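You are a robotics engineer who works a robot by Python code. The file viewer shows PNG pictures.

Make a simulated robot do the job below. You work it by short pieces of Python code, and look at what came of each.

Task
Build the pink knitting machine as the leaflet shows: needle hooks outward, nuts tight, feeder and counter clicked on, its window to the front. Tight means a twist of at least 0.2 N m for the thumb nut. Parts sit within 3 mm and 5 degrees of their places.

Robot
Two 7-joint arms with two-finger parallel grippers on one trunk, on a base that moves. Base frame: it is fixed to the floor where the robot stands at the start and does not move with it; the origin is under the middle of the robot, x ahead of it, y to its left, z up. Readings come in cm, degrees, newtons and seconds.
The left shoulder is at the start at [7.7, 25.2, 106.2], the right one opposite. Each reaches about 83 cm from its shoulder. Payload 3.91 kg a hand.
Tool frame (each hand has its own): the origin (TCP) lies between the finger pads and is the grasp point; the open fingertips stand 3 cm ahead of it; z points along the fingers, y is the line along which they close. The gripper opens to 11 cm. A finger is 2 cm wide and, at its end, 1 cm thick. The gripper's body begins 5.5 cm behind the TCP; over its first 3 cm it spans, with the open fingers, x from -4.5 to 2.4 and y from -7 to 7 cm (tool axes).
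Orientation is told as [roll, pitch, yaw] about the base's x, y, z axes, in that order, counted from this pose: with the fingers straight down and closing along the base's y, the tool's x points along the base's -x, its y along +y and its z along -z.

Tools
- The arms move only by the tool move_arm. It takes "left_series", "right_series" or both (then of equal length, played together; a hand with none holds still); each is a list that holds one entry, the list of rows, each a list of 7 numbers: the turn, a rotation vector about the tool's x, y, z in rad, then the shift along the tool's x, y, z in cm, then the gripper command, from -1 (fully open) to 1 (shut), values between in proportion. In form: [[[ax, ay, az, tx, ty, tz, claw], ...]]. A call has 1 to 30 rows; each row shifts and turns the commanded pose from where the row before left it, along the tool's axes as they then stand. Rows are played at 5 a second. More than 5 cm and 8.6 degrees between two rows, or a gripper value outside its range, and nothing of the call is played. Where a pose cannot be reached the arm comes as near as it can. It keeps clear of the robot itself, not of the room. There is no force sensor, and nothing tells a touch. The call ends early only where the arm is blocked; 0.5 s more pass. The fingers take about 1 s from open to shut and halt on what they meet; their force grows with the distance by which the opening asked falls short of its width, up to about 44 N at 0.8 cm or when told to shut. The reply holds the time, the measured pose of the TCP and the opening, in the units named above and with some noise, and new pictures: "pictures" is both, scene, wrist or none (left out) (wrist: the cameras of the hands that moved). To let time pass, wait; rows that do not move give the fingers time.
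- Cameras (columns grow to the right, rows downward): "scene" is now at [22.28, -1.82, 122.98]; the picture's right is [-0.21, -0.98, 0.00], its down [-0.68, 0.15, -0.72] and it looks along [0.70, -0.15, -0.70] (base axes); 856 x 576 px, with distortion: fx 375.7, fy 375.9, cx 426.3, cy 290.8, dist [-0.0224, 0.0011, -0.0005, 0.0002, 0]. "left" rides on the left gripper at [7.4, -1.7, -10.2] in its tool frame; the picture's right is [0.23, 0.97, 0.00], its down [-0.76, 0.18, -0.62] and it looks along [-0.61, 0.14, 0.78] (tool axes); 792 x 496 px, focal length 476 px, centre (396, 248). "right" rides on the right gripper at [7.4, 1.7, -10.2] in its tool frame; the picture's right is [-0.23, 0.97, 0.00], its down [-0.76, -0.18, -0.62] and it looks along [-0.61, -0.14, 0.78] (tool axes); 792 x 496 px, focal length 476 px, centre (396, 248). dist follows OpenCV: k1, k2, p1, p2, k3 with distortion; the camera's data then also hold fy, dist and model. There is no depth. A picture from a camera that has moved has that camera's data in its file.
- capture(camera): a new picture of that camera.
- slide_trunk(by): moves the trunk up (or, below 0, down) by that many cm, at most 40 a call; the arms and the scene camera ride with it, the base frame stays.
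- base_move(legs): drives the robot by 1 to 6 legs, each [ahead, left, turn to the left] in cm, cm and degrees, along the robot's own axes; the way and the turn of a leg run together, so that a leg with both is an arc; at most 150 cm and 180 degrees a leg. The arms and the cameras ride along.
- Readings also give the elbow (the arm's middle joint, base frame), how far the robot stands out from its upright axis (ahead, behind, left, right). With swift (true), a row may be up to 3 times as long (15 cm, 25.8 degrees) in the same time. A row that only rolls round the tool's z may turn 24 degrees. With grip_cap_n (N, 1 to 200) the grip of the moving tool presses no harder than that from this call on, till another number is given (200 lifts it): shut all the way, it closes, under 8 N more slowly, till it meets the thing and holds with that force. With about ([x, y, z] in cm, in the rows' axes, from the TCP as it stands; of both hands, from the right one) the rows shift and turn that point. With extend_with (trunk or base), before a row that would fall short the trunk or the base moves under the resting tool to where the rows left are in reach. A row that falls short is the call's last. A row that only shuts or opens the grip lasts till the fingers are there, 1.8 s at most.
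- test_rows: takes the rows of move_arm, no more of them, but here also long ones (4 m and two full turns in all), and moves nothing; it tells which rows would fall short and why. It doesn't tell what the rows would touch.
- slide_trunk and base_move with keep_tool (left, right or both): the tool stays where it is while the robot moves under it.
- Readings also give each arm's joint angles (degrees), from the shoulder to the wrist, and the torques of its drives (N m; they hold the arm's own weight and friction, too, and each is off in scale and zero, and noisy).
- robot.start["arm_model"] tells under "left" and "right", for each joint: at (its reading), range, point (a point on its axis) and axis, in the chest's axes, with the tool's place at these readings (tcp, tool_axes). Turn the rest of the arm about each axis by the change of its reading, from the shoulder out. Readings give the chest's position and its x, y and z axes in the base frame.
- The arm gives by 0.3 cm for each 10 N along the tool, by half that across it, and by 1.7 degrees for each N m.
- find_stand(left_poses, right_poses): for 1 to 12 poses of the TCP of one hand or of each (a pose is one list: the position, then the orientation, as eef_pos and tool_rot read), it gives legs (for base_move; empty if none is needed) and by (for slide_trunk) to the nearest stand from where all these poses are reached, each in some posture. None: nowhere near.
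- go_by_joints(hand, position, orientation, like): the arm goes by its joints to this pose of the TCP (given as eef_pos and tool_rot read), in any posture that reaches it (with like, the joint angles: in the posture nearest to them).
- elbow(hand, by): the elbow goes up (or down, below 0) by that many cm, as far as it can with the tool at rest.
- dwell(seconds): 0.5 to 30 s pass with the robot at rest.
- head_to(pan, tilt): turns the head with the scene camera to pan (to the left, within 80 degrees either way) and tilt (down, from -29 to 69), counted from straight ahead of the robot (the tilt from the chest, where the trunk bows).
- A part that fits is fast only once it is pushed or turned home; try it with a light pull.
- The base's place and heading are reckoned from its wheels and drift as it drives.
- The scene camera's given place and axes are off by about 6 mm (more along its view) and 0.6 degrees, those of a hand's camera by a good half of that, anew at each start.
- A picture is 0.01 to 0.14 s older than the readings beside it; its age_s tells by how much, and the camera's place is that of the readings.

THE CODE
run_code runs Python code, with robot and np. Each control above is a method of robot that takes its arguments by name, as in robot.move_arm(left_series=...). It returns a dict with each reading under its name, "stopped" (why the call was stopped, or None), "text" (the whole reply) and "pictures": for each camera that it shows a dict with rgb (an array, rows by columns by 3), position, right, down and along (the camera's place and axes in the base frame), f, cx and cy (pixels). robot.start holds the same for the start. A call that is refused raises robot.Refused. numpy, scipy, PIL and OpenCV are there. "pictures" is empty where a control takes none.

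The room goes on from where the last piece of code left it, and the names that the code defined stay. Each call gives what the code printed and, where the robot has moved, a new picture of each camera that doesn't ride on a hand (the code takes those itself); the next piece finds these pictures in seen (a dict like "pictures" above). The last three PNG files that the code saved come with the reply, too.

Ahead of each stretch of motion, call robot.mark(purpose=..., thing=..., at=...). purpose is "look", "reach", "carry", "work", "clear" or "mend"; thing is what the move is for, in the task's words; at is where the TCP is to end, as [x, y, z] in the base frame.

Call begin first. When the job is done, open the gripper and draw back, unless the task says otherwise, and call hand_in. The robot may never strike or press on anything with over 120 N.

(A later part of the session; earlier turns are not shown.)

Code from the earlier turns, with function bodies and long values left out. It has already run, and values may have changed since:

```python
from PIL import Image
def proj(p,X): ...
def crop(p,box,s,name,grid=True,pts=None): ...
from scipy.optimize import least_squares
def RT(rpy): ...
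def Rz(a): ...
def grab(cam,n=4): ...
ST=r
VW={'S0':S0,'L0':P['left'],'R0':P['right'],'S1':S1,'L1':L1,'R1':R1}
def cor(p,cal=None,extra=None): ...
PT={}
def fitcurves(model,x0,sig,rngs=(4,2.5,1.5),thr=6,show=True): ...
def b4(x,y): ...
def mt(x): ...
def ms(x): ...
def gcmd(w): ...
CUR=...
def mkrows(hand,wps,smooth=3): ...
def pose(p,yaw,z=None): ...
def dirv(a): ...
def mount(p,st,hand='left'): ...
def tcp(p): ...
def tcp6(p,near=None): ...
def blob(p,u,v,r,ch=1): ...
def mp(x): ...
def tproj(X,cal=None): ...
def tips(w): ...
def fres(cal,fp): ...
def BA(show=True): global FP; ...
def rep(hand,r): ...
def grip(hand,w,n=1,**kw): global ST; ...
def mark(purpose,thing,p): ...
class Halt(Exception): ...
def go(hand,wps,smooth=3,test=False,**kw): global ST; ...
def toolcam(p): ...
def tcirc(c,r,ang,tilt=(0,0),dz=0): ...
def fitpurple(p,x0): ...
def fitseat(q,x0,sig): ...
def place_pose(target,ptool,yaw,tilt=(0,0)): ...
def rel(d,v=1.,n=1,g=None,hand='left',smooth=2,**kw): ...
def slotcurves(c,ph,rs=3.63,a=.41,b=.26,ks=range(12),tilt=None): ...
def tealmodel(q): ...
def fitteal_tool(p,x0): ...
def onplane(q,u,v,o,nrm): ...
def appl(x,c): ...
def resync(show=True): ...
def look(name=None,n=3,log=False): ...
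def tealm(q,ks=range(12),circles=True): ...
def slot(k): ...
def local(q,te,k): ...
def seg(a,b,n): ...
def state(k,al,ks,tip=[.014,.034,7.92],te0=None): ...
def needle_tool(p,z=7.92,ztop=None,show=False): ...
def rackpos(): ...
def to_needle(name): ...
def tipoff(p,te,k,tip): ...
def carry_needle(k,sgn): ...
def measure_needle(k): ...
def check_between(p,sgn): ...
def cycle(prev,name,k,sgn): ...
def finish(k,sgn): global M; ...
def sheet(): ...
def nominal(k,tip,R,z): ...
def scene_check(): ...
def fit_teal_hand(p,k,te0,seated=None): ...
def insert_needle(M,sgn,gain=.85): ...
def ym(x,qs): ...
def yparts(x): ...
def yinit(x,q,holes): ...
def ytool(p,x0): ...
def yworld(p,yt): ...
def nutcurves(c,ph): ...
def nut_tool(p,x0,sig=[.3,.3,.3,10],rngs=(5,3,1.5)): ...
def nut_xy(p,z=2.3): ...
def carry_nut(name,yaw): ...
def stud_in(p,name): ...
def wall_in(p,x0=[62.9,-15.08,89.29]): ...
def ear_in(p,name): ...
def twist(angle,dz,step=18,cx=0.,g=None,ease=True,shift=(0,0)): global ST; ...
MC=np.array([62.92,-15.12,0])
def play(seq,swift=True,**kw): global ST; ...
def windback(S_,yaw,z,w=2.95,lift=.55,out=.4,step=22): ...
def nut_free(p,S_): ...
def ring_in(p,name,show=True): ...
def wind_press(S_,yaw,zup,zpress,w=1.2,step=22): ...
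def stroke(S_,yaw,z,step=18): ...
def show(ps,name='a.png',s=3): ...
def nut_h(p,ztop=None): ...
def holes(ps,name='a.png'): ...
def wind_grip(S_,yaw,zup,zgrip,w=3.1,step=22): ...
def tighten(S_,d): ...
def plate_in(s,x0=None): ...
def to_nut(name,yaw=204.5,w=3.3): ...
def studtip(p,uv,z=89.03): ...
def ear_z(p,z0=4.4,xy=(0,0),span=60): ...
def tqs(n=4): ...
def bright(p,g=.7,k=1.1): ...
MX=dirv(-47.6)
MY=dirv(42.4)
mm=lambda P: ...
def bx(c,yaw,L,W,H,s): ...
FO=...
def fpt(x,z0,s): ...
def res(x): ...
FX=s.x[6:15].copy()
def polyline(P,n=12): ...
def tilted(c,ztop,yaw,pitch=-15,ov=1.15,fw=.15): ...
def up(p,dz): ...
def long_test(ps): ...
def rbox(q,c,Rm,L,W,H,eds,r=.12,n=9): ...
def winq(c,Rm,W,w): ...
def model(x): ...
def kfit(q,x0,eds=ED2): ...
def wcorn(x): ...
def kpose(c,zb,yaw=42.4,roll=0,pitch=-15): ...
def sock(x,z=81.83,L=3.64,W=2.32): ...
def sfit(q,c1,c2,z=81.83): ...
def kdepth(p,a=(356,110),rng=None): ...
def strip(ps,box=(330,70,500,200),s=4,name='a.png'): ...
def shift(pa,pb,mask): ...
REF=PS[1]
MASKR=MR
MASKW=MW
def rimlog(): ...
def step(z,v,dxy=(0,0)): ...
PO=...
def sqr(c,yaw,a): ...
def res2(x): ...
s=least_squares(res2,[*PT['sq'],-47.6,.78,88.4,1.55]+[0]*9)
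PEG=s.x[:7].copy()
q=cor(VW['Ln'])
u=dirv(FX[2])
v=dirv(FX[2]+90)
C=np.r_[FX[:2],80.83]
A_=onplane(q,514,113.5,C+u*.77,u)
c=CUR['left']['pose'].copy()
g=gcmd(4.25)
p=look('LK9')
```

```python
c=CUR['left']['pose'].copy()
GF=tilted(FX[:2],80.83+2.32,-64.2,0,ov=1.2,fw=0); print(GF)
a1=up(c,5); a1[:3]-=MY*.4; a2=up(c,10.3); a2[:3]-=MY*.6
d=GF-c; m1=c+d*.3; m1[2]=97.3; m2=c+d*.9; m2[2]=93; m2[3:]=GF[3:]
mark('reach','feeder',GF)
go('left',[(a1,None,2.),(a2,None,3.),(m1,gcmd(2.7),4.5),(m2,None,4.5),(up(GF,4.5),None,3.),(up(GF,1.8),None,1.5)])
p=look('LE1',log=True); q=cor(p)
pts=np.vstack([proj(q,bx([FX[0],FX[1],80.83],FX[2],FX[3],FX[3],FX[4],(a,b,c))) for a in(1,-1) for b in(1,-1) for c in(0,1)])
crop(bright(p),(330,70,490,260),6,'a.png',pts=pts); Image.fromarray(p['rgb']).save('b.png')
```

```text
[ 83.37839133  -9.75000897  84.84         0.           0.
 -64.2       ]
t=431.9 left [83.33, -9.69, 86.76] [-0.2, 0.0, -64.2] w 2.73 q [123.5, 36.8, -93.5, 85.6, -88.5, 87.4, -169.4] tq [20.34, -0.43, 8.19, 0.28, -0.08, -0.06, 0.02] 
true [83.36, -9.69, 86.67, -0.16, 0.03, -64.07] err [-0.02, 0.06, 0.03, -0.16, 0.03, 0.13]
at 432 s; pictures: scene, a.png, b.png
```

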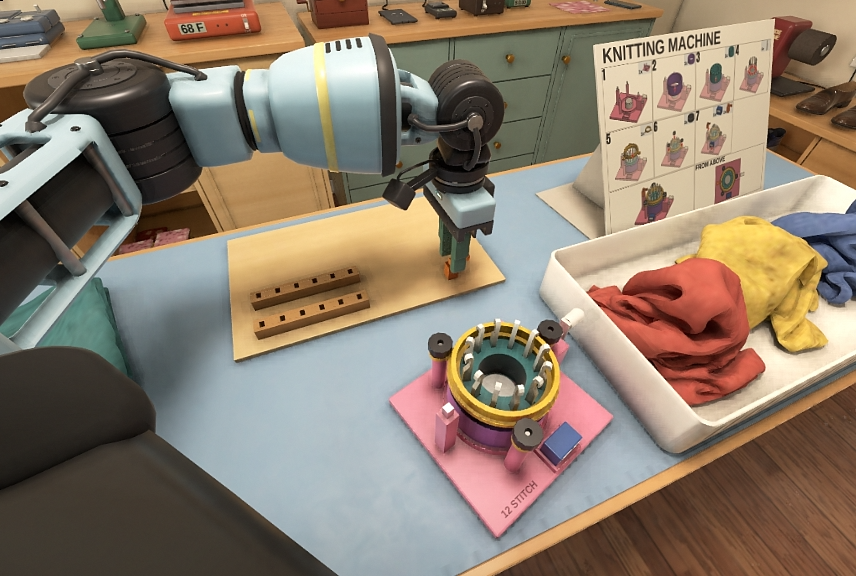

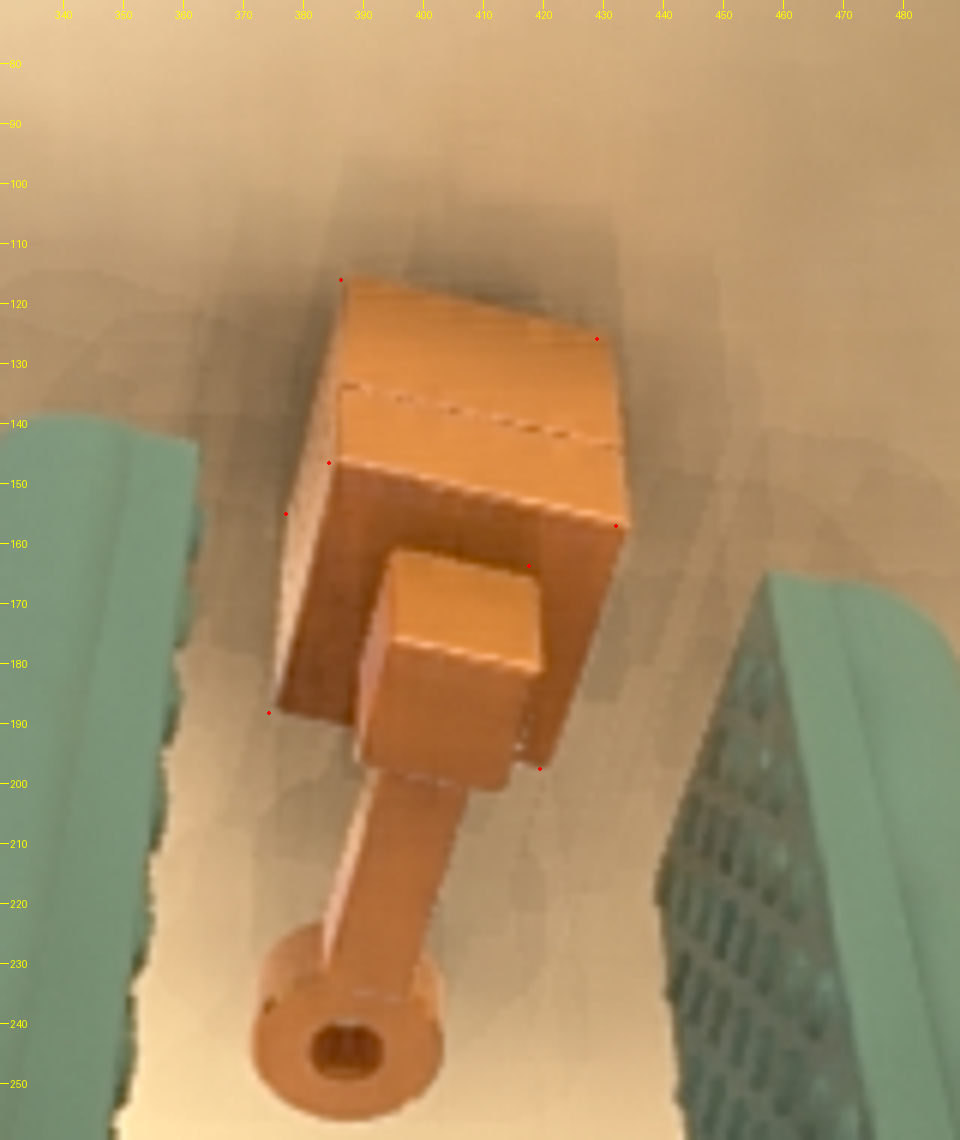

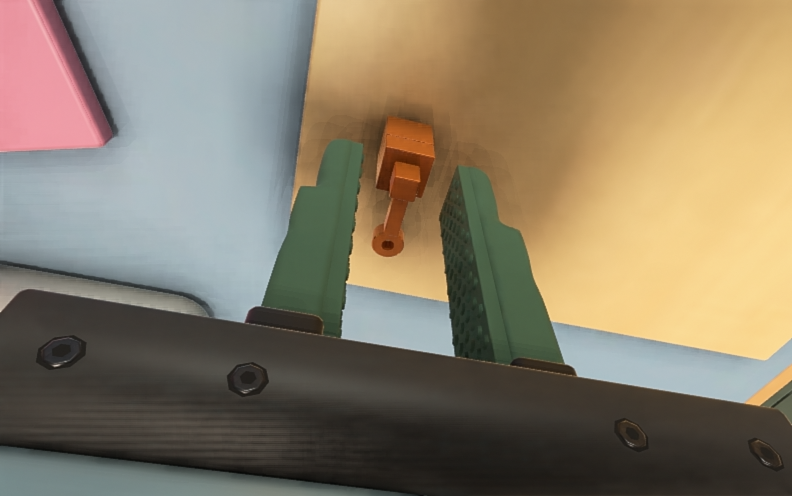

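```python
d=GF[:3]-tcp(p)[0]+RT(GF[3:])@[0.02,.05,0]
rel(d,v=.8)
grip('left',0,grip_cap_n=30)
p=look('LE2',log=True); q=cor(p)
crop(bright(p),(340,110,480,310),6,'a.png')
```

```text
t=433.0 left [83.37, -9.64, 84.91] [-0.1, 0.0, -64.2] w 2.73 q [121.7, 36.6, -94.1, 85.2, -89.8, 85.7, -169.6] tq [19.76, -0.02, 8.03, 0.31, -0.05, -0.04, -0.01] 
t=434.0 left [83.36, -9.64, 84.9] [-0.1, 0.0, -64.2] w 1.54 q [121.7, 36.6, -94.1, 85.2, -89.8, 85.7, -169.6] tq [19.82, 0.05, 8.26, 0.2, -0.02, 0.01, -0.03] 
true [83.29, -9.76, 84.7, -0.13, 0.02, -64.08] err [-0.15, 0.0, -0.11, -0.13, 0.02, 0.12]
at 434 s; pictures: scene, a.png
```

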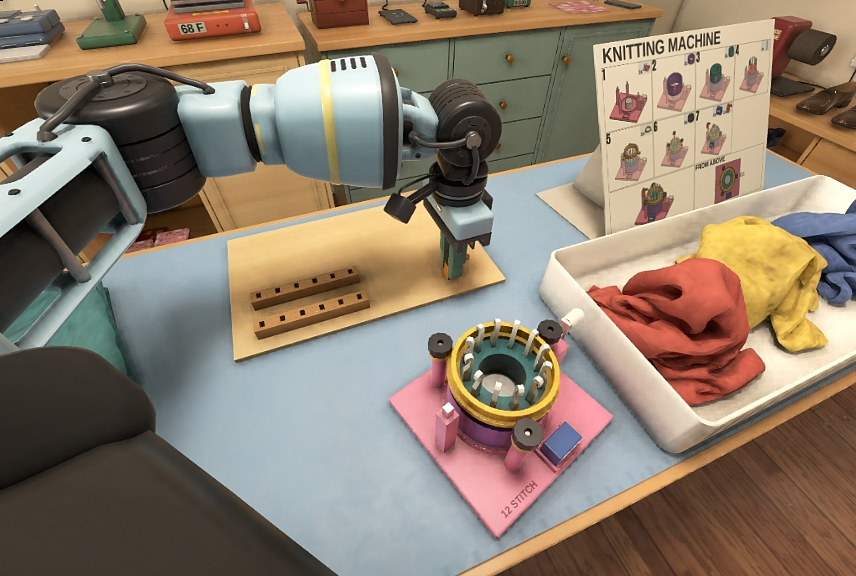

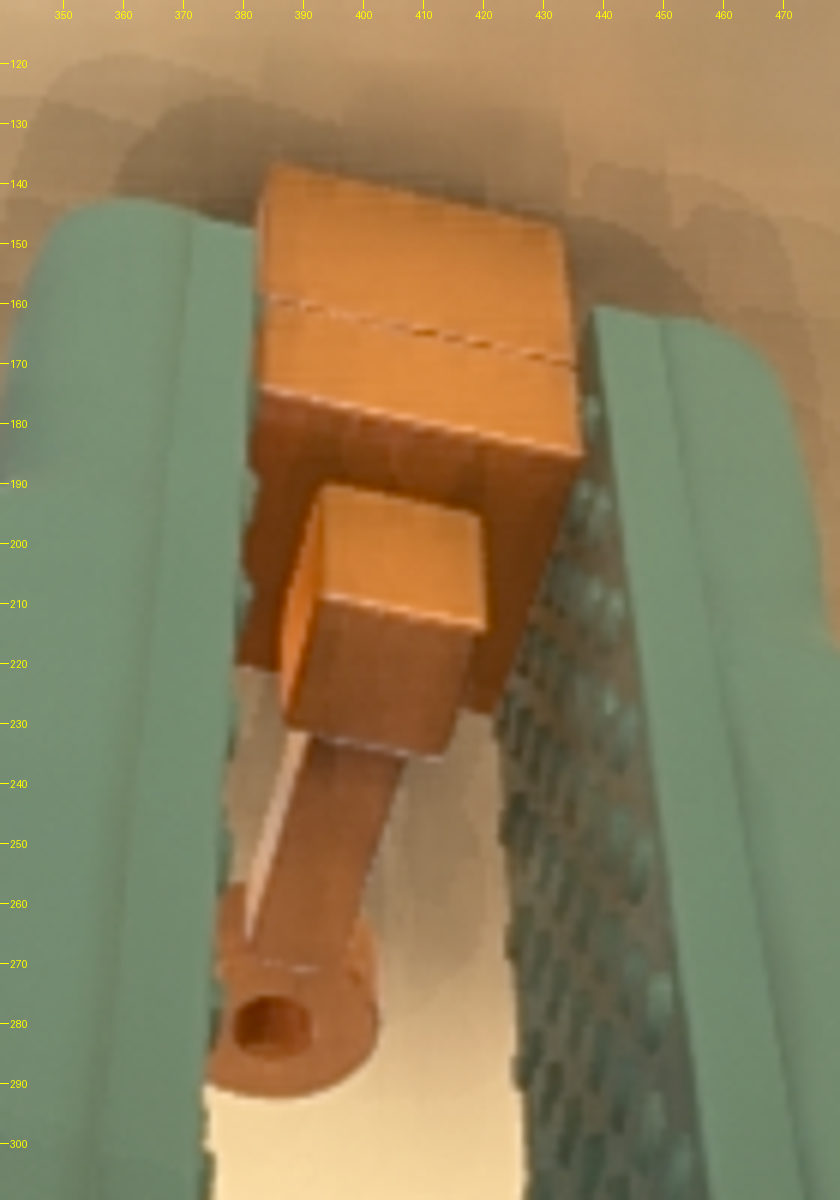

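```python
O2=[((-1,1,0),(384.5,136)),((1,1,0),(433,147)),((-1,1,1),(383,173.7)),((1,1,1),(436.5,185.3)),((1,-1,1),(421.5,228.5)),((-1,1,2),(393,208.3)),((1,1,2),(420.3,214)),((1,-1,2),(413.3,235.7)),((-1,-1,2),(386.7,230.7)),((0,0,3),(384.8,280.5))]
O1=[((-1,1,0),(387,115)),((1,1,0),(430.7,125)),((-1,1,1),(385.7,145.7)),((1,1,1),(434.3,157)),((-1,-1,1),(375.5,188)),((1,-1,1),(421,197.7)),((-1,1,2),(395,175.7)),((1,1,2),(419.7,180.7)),((1,-1,2),(413.7,201.3)),((-1,-1,2),(389.7,197)),((0,0,3),(387.3,244.7))]
def res3(x):
    r=[]; f=x[:9]; z0=x[9]
    for i,(n,O) in enumerate([('Ln',FO['Ln']),('Ly',FO['Ly']),('Lnb',FO['Lnb']),('LE1',O1),('LE2',O2)]):
        q=cor(VW[n]); d=x[10+4*i:13+4*i]; r+=list(d/.08*.5)+[x[13+4*i]/.3*.5]; ff=f.copy(); ff[2]+=x[13+4*i]
        for s_,uv in O: r+=list(proj(q,fpt(ff,z0,s_)+d)[0]-uv)
    return np.array(r+[(z0-80.83)/.05*.5])
s=least_squares(res3,[*FX,80.83]+[0]*20); print(s.x[:10].round(3),s.x[10:].reshape(5,4).round(2),s.fun.std())
F2=s.x[:9].copy(); t,R=tcp(VW['LE2']); FB=R.T@(np.r_[F2[:2],s.x[9]]+s.x[-4:-1]-t); FR=R.T@Rz(F2[2]+s.x[-1]); print(FB,FR.round(3))
```

```text
[83.339 -9.736 25.825  1.547  2.34   0.753  3.334  2.272  3.269 80.821] [[ 0.01 -0.07 -0.03 -0.  ]
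 [-0.01 -0.01 -0.03 -0.05]
 [ 0.07 -0.02  0.01  0.19]
 [ 0.04  0.06  0.05 -0.02]
 [-0.12  0.04 -0.03 -0.12]] 0.32925415285619714
[ 0.09064793 -0.01825967  3.91763015] [[-0.004  1.     0.   ]
 [ 1.     0.004 -0.002]
 [-0.002  0.    -1.   ]]
at 434 s; pictures: none, as the robot has not moved
```

```python
def fpose(c,zb,yaw=-47.5):
    R=RT([0,0,yaw]); return np.r_[np.array([c[0],c[1],zb])-R@FB,0,0,yaw]
PF=fpose(PEG,88.33); c=CUR['left']['pose']; print(PF)
mark('carry','feeder',PF)
d=PF-c; m1=c+d*.35; m1[2]=97.5; m2=c+d*.95; m2[2]=97.5; m2[5]=PF[5]
go('left',[(up(c,4.),None,2.2),(m1,None,4.5),(m2,None,4),(fpose(PEG,91.25),None,1.2)])
p=look('LE3',log=True); q=cor(p); t,R=tcp(p); print('feeder bottom',t+R@FB)
pts=np.vstack([proj(q,sqr(PEG[:3],-47.6,PEG[4])),proj(q,sqr(np.r_[PEG[:2],PEG[5]],-47.6,PEG[6])),proj(q,sqr(t+R@FB,-47.6,1.547))])
crop(bright(p),(360,70,460,190),9,'a.png',pts=pts); Image.fromarray(p['rgb']).save('b.png')
```

```text
[ 58.01731286  -9.7396019   92.24763015   0.           0.
 -47.5       ]
t=437.1 left [57.96, -9.6, 95.4] [0.1, 0.0, -47.8] w 1.53 q [136.9, 34.3, -88.8, 129.9, -74.6, 89.4, -106.1] tq [14.3, -0.48, 6.99, -1.45, -0.05, -0.06, -0.01] 
true [58.02, -9.63, 95.2, 0.07, -0.09, -47.83] err [0.01, 0.11, 0.04, 0.07, -0.09, -0.33]
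feeder bottom [57.95620664 -9.57877727 91.28646656]
at 437 s; pictures: scene, a.png, b.png
```

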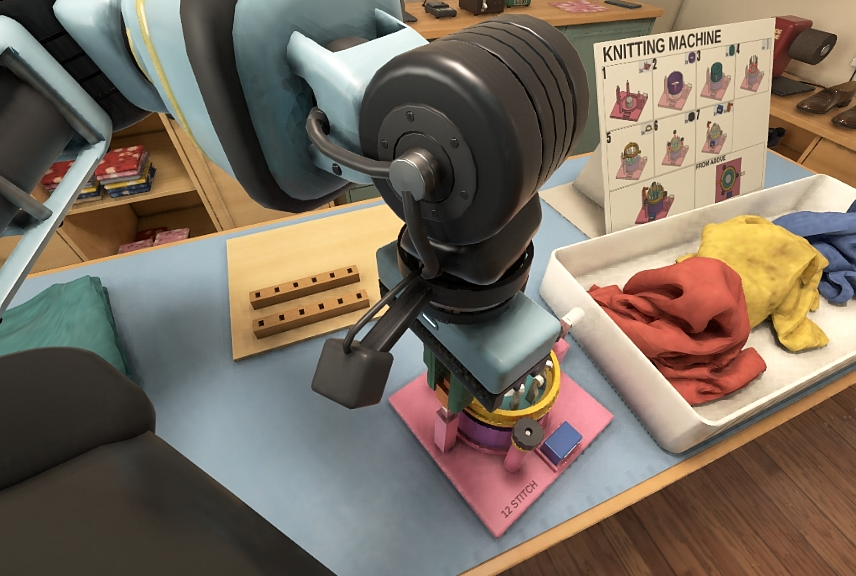

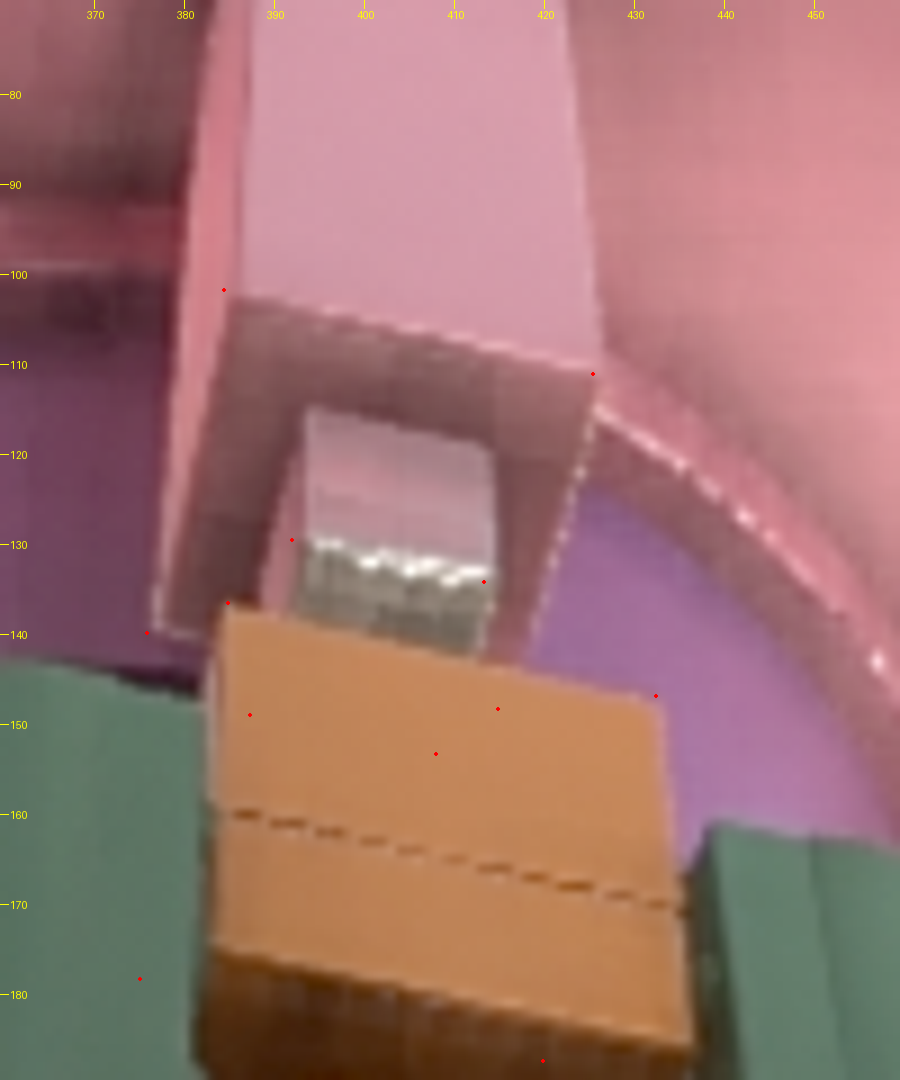

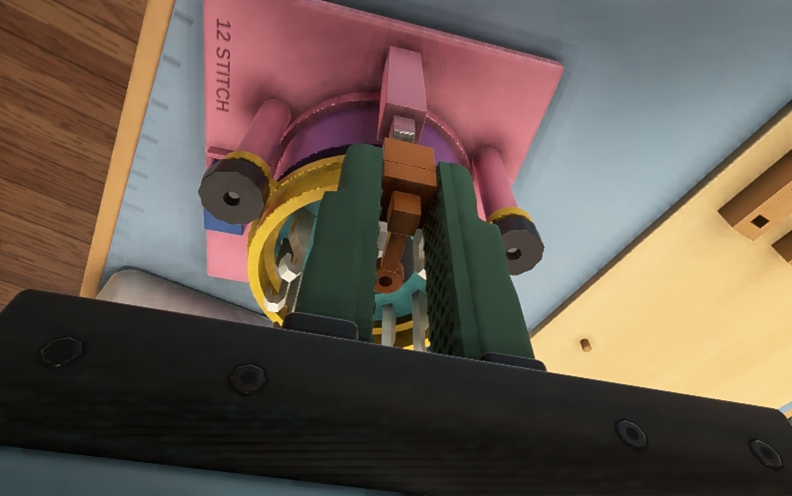

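```python
def pegfit(p,ztool=None):
    """post and peg in the tool frame; the post's near top edge, its sides and the peg's sides"""
    qq=toolcam(p); t,R=tcp(p); Rm=R.T@Rz(-47.7); c0=R.T@(np.r_[PEG[:2],PEG[5]]-t); z=c0[2] if ztool is None else ztool
    def m(x):
        c=np.array([x[0],x[1],z]); P=lambda a,b,h:c+Rm@[a,b,h]; a=PEG[6]/2-.01; b=PEG[4]/2
        S=[seg(P(-a,-a*.8,0),P(-a,a*.8,0),12),seg(P(-a,a,-.2),P(-a,a,-3),10),seg(P(-b,-b*.7,0),P(-b,b*.7,0),6),seg(P(a,-a,-.2),P(a,-a,-3),10)]
        return [(qq,np.vstack([s[0] for s in S]),np.vstack([s[1] for s in S]))]
    x=fitcurves(m,c0[:2],[.3,.3],rngs=(3.5,2,1.5),thr=3); 
    ax=np.r_[x,z]+Rm[:,2]*(z-FB[2])/-Rm[2,2]
    print('post z in tool',round(z,2),'axis minus bore (tool)',(ax-FB)[:2].round(3)); return (ax-FB)[:2],proj(qq,m(x)[0][1])
e,pts=pegfit(p)
d=RT(CUR['left']['pose'][3:])@np.r_[e,0]; print(d)
c=CUR['left']['pose']+np.r_[d[:2],0,0,0,.15]; zc=89.63+FB[2]; g=CUR['left']['g']
atz=lambda c,z:np.r_[c[:2],z,c[3:]]
play([(atz(c,zc+k),g) for k in(1.25,.7,.35,.15,0,-.1,-.2)],swift=False)
p=look('LE4',log=True); e,pts=pegfit(p); crop(bright(p),(360,70,460,190),9,'a.png',pts=pts)
```

```text
[ 0.029 -0.084] n [38] med 0.33
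post z in tool 6.88 axis minus bore (tool) [-0.067 -0.062]
[-0.0007406  -0.09121743  0.        ]
t=439.0 left [57.87, -9.67, 93.41] [0.1, 0.0, -47.4] w 1.53 q [134.8, 33.9, -90.5, 130.6, -77.6, 88.3, -105.0] tq [14.12, -0.08, 7.1, -1.35, -0.16, -0.42, -0.02] 
true [57.82, -9.71, 93.17, 0.1, 0.15, -47.32] err [-0.2, 0.12, -0.17, 0.1, 0.15, 0.03]
[0.037 0.063] n [22] med 0.16
post z in tool 4.84 axis minus bore (tool) [-0.051  0.083]
at 439 s; pictures: scene, a.png
```

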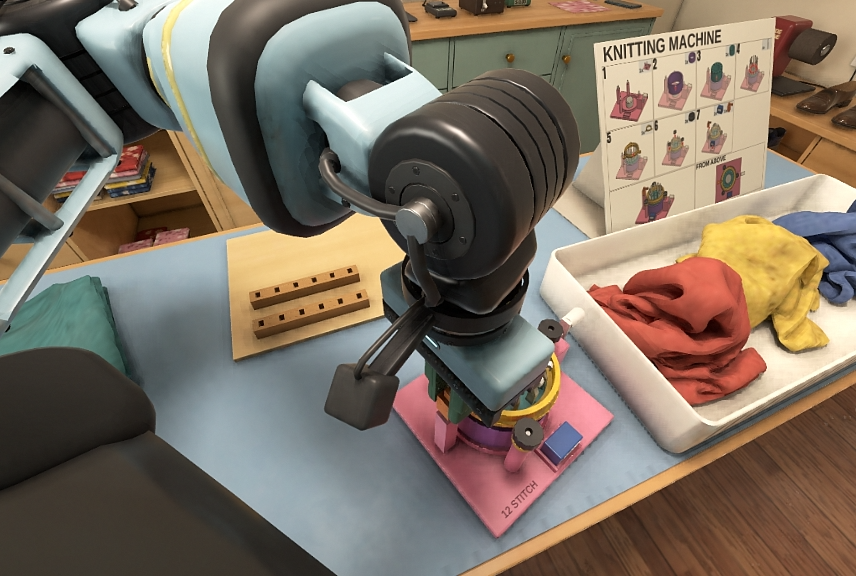

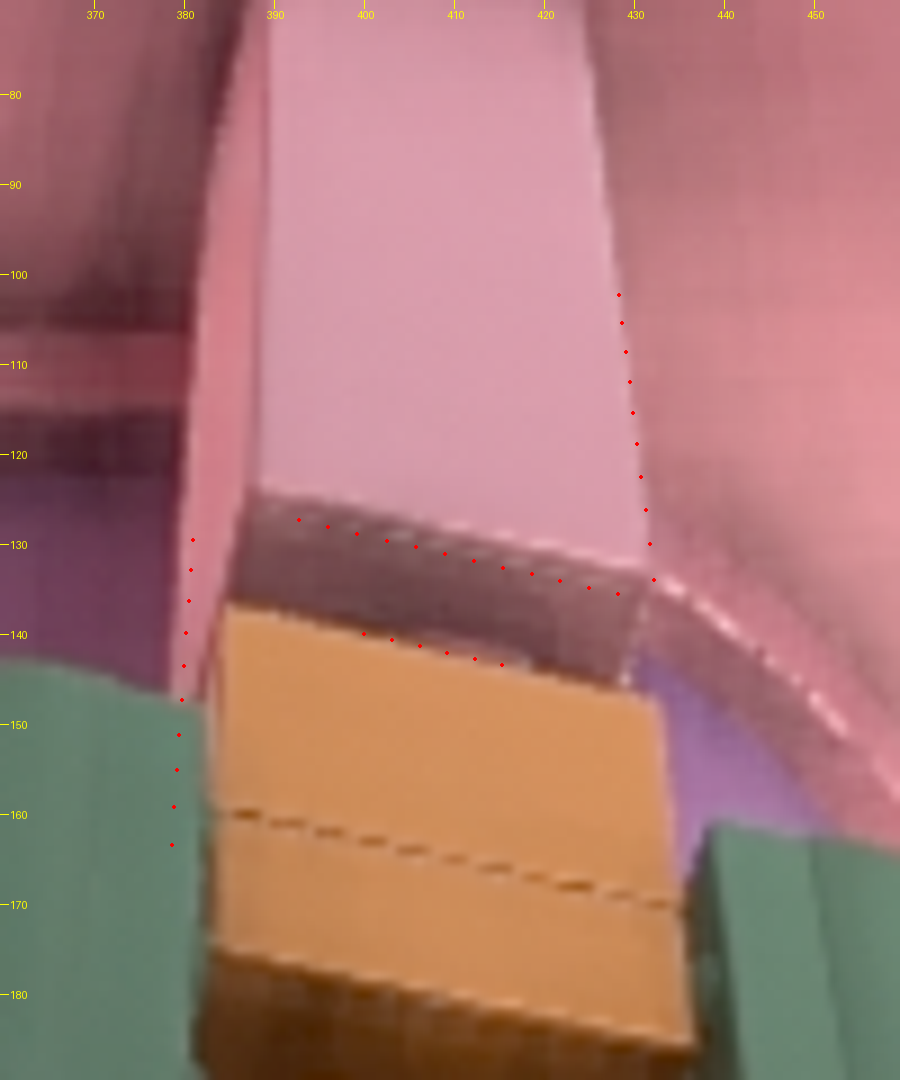

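```python
mark('work','feeder',PF)
rel([.03,.03,-.6],v=.2,smooth=1)
p=look('LE5',log=True); crop(bright(p),(360,70,460,190),9,'a.png')
```

```text
t=440.0 left [57.91, -9.61, 92.82] [0.2, 0.1, -47.4] w 1.53 q [134.2, 33.9, -90.9, 130.7, -78.5, 88.1, -104.8] tq [14.08, -0.97, 7.13, -1.29, -0.37, -0.62, -0.01] 
true [57.95, -9.61, 92.76, 0.17, 0.13, -47.3] err [-0.1, 0.19, 0.01, 0.17, 0.13, 0.05]
at 440 s; pictures: scene, a.png
```

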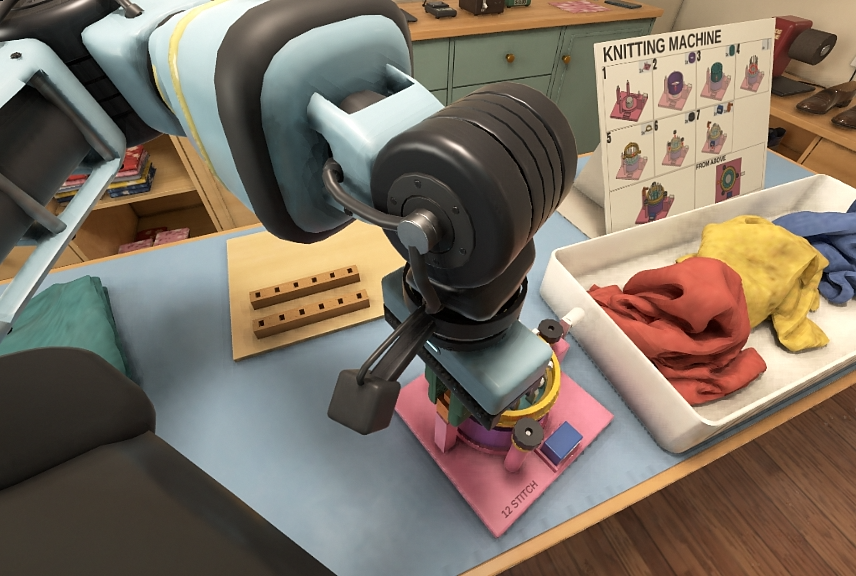

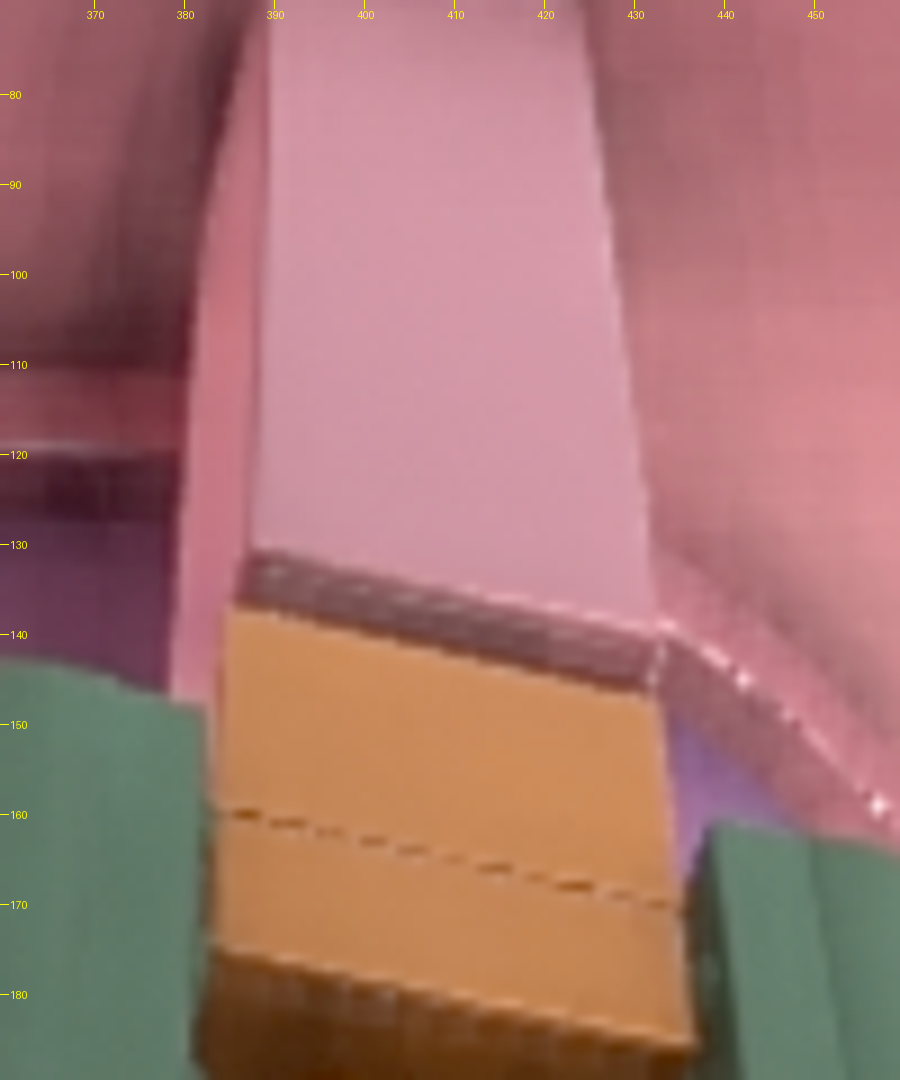

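```python
MASKP=np.zeros((496,792),np.uint8); MASKP[40:126,335:470]=1
MASKF=np.zeros((496,792),np.uint8); MASKF[155:240,388:430]=1
PE=[]
def stepf(z,v,dxy=(0,0)):
    rel([dxy[0],dxy[1],z-CUR['left']['pose'][2]],v=v,smooth=1); p=look(); PE.append(p); print('   cmd',z,'post',shift(PE[0],p,MASKP),'feeder',shift(PE[0],p,MASKF)); return p
stepf(92.08,.17,(-.04,.04)); stepf(91.6,.2)
strip(PE,box=(370,110,450,170),s=8)
```

```text
t=441.0 left [57.92, -9.59, 92.43] [0.0, 0.0, -47.3] w 1.53 q [133.7, 34.2, -91.2, 131.0, -79.3, 87.7, -104.8] tq [11.73, -0.33, 5.1, -0.51, -0.24, -0.3, -0.05] 
true [57.94, -9.53, 92.42, -0.0, -0.1, -47.25] err [-0.07, 0.23, 0.34, -0.0, -0.1, 0.1]
   cmd 92.08 post [ 0. -0.] feeder [ 0. -0.]
t=441.9 left [57.92, -9.6, 92.43] [0.0, 0.0, -47.3] w 1.53 q [133.6, 34.1, -91.2, 130.9, -79.4, 87.8, -104.8] tq [8.35, -2.17, 2.28, -0.44, -0.7, -0.96, 0.03] 
true [57.94, -9.54, 92.43, 0.06, -0.12, -47.23] err [-0.07, 0.22, 0.83, 0.06, -0.12, 0.12]
   cmd 91.6 post [-0.1 -0.1] feeder [0.01 0.03]
at 442 s; pictures: scene, a.png
```

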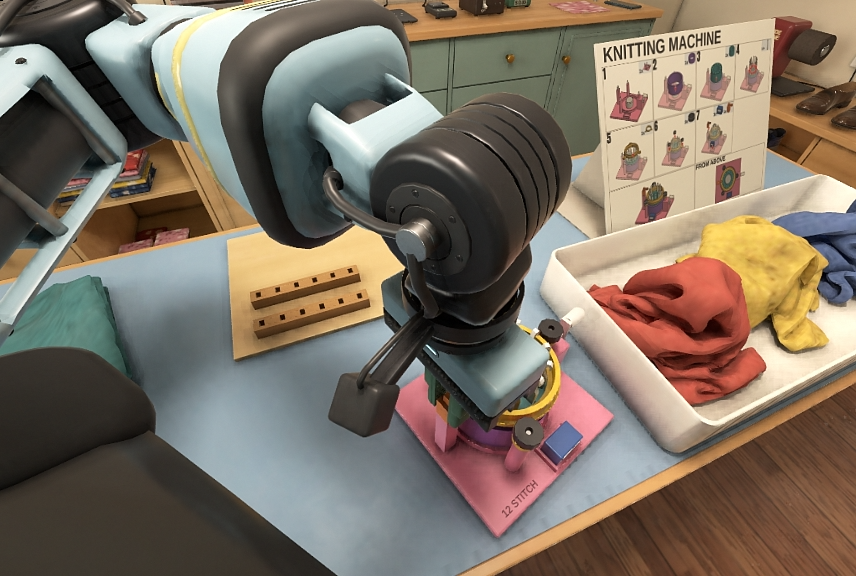

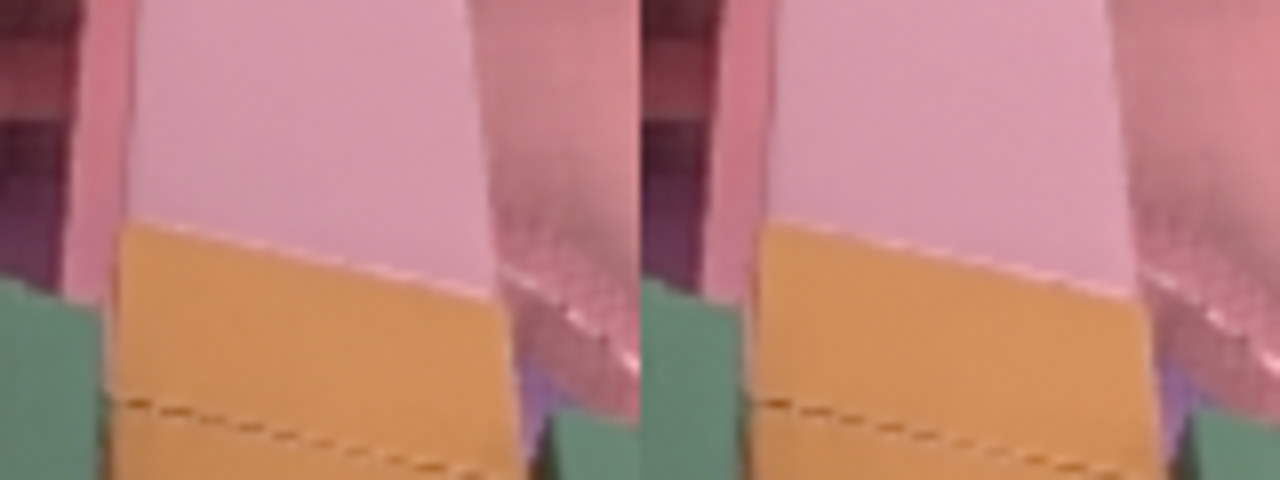

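```python
stepf(92.38,.27,(-.02,.07))
j3=ST['left_joint torques'][2]; z=round(92.38+(7.1+.55-j3)/5.8,2); print(z)
stepf(min(z,92.56),.06)
strip(PE[-2:],box=(370,110,450,170),s=8)
```

```text
t=442.8 left [57.92, -9.59, 92.43] [0.0, 0.0, -47.3] w 1.53 q [133.6, 34.2, -91.0, 131.1, -79.4, 87.9, -104.7] tq [14.41, 0.16, 7.49, -0.82, 0.0, 0.11, 0.0] 
true [57.94, -9.54, 92.42, 0.0, -0.11, -47.24] err [-0.05, 0.15, 0.04, 0.0, -0.11, 0.11]
   cmd 92.38 post [-0.08 -0.08] feeder [-0.01  0.02]
92.41
t=443.1 left [57.92, -9.59, 92.43] [0.0, 0.0, -47.3] w 1.53 q [133.5, 34.2, -91.0, 131.1, -79.4, 87.9, -104.7] tq [14.1, -0.13, 6.98, -0.88, 0.03, 0.04, -0.04] 
true [57.94, -9.53, 92.43, -0.0, -0.14, -47.25] err [-0.04, 0.16, 0.02, -0.0, -0.14, 0.1]
   cmd 92.41 post [-0.05 -0.15] feeder [-0.01  0.01]
at 443 s; pictures: scene, a.png
```

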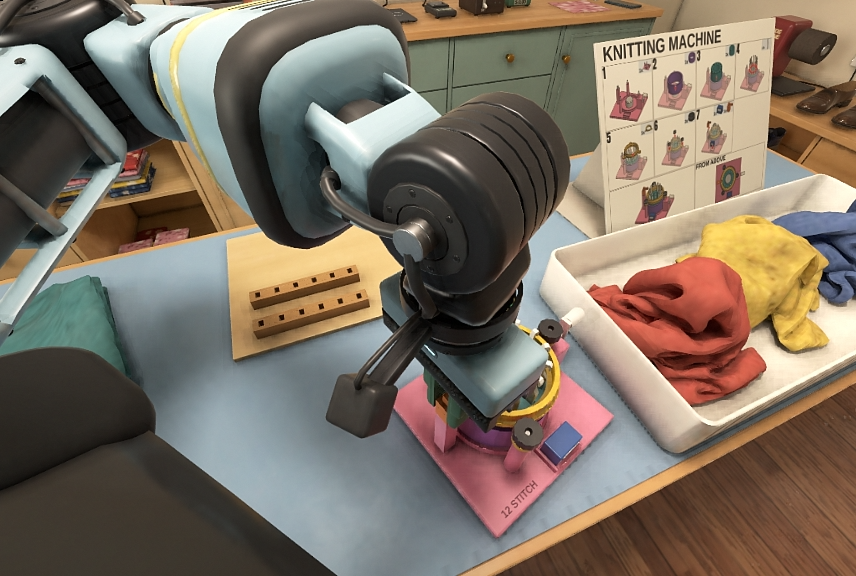

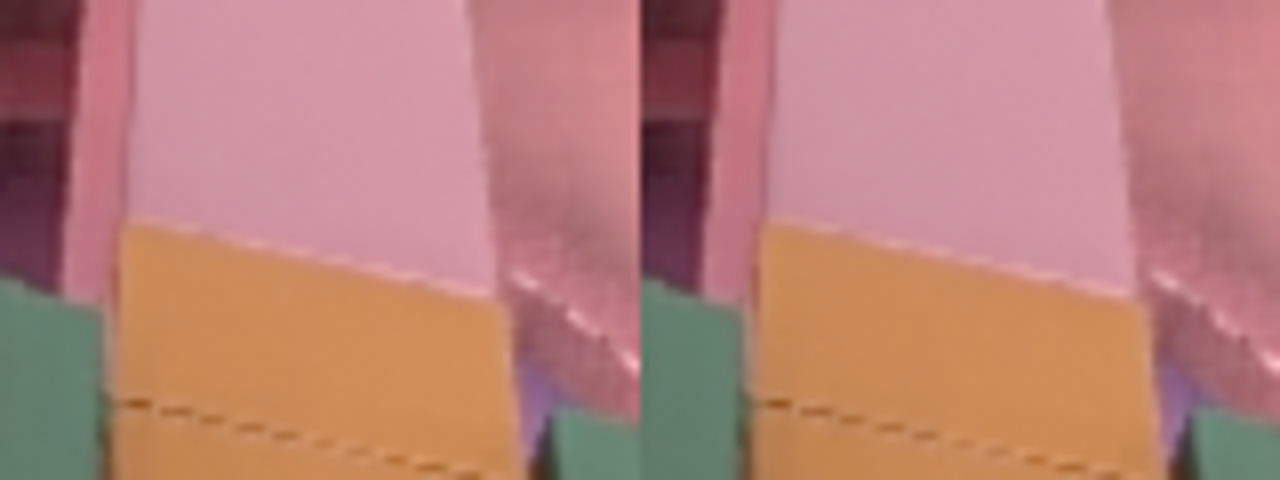

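```python
stepf(92.53,.06)
strip(PE[-2:],box=(370,110,450,170),s=8)
```

```text
t=443.6 left [57.92, -9.59, 92.43] [0.0, 0.0, -47.3] w 1.53 q [133.5, 34.2, -91.0, 131.1, -79.4, 87.9, -104.7] tq [15.17, -0.36, 7.68, -1.21, -0.03, 0.11, -0.03] 
true [57.95, -9.54, 92.42, -0.01, -0.09, -47.25] err [-0.04, 0.15, -0.11, -0.01, -0.09, 0.1]
   cmd 92.53 post [-0.08 -0.05] feeder [-0.02  0.03]
at 444 s; pictures: scene, a.png
```

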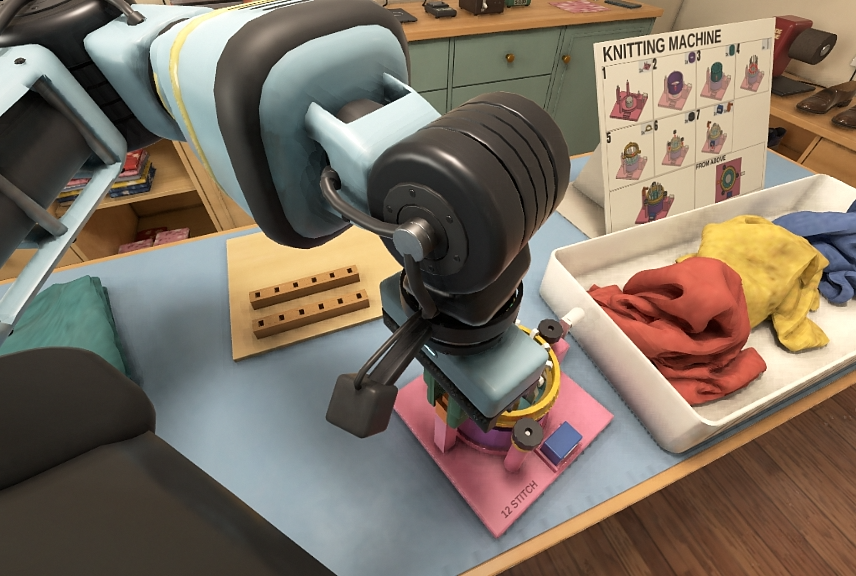

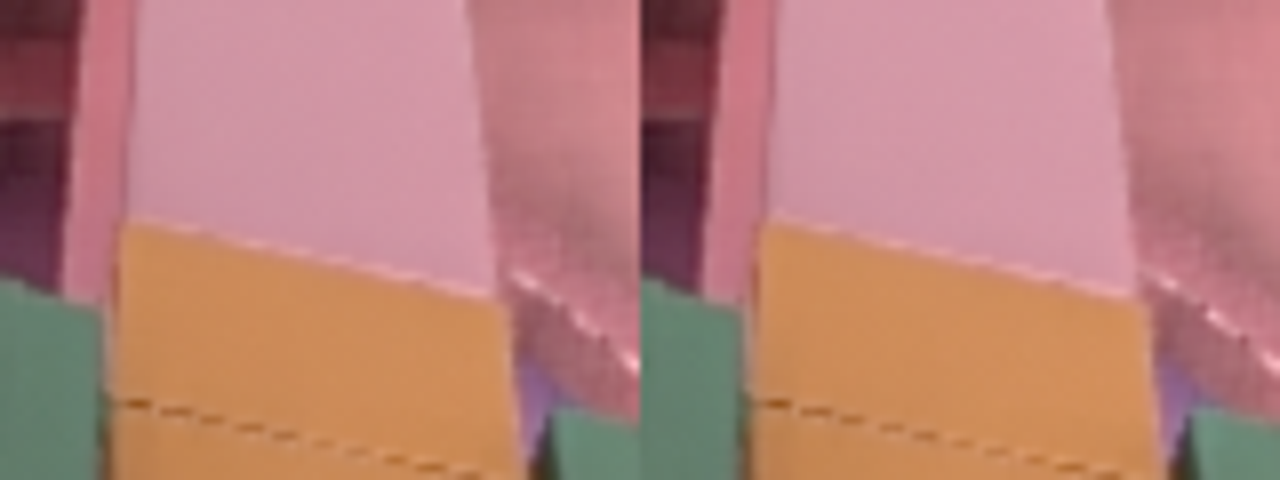

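```python
c=CUR['left']['pose'].copy(); c[2]=92.42; g0=CUR['left']['g']; g=gcmd(2.8)
fin=np.r_[c[:3]-MX*3+[0,0,11],0,0,-47.5]
mark('clear','feeder',fin)
play([(c,g0),(c,g),(c,g),(c,g)],swift=False)
go('left',[(up(c,3.6),None,1.8),(fin,-1,3.5)])
p=look('LZ',n=4); Image.fromarray(bright(p,.8,1.05)['rgb']).resize((1584,992),Image.BICUBIC).save('a.png')
```

```text
t=444.7 left [57.93, -9.59, 92.44] [0.0, 0.0, -47.3] w 2.86 q [133.5, 34.2, -91.0, 131.1, -79.4, 87.9, -104.7] tq [14.81, -0.05, 7.01, -0.99, -0.01, -0.03, -0.01] 
t=446.5 left [55.77, -7.31, 103.57] [-0.1, -0.3, -47.2] w 11.0 q [145.6, 35.8, -79.9, 129.5, -60.4, 95.3, -104.4] tq [13.52, -0.24, 6.37, -2.78, 0.03, 0.07, 0.02] 
true [55.8, -7.44, 103.46, -0.12, -0.32, -47.34] err [-0.16, 0.03, 0.04, -0.12, -0.32, 0.16]
at 446 s; pictures: scene, a.png
```

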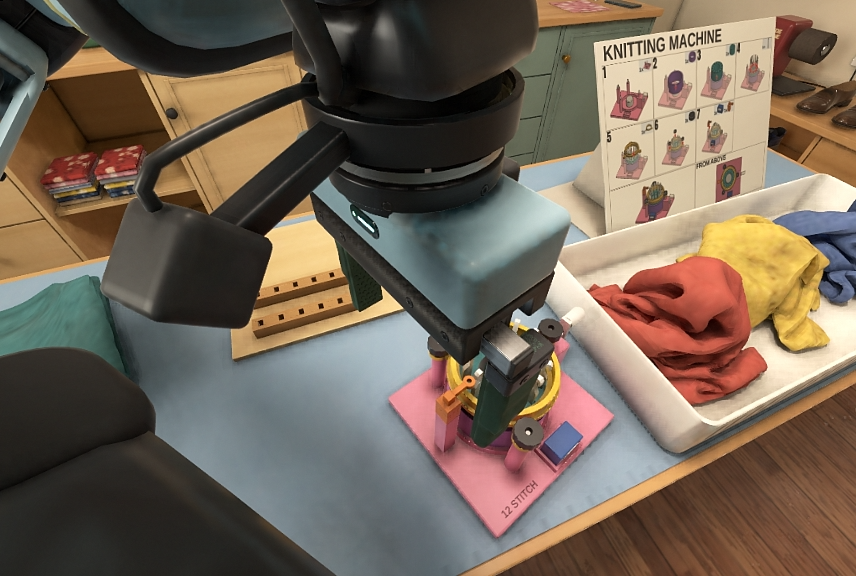

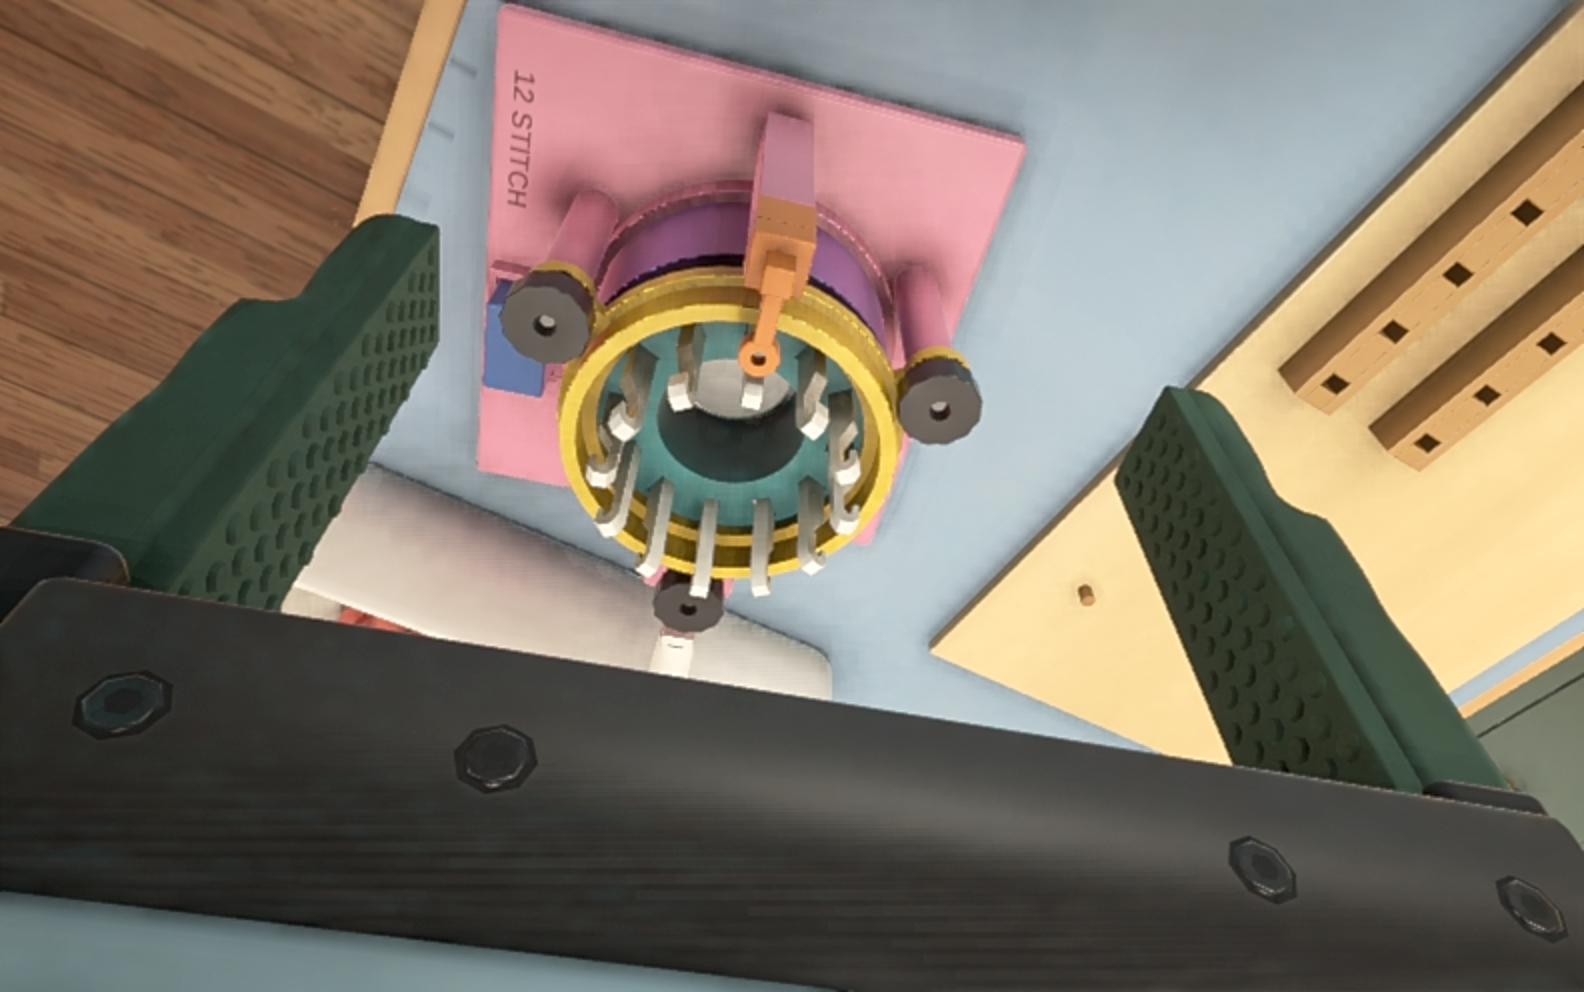

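```python
q=cor(p)
nt=np.array([np.r_[MC[:2],91.5]+3.6*dirv(12.4+30*k) for k in range(12)])
ex=np.array([np.r_[PT[n][:2],89.5] for n in('studB','studR','studF')]+[np.r_[PEG[:2],88.33+3.27]+MX*2.27])
crop(bright(p),(235,85,505,325),4,'a.png',pts=proj(q,np.vstack([nt,ex])))
c=CUR['left']['pose']; fin=np.array([60,14,106,0,0,-26.])
mark('clear','knitting machine',fin)
go('left',[(fin,-1,4.)])
sp=grab('scene',4); crop(sp,(375,290,625,545),4,'b.png'); print(plate_in(sp))
```

```text
t=448.4 left [59.78, 14.07, 106.1] [-0.3, 0.0, -26.0] w 11.0 q [150.3, 80.0, -72.8, 139.1, -50.3, 113.3, -111.6] tq [6.25, -5.6, 4.66, -3.27, -0.05, 0.08, 0.03] 
[-0.11  -0.046 -0.095] n [30, 30, 10, 8] med 0.27
[-0.11001381 -0.04573315 -0.09490631]
at 448 s; pictures: scene, a.png, b.png
```

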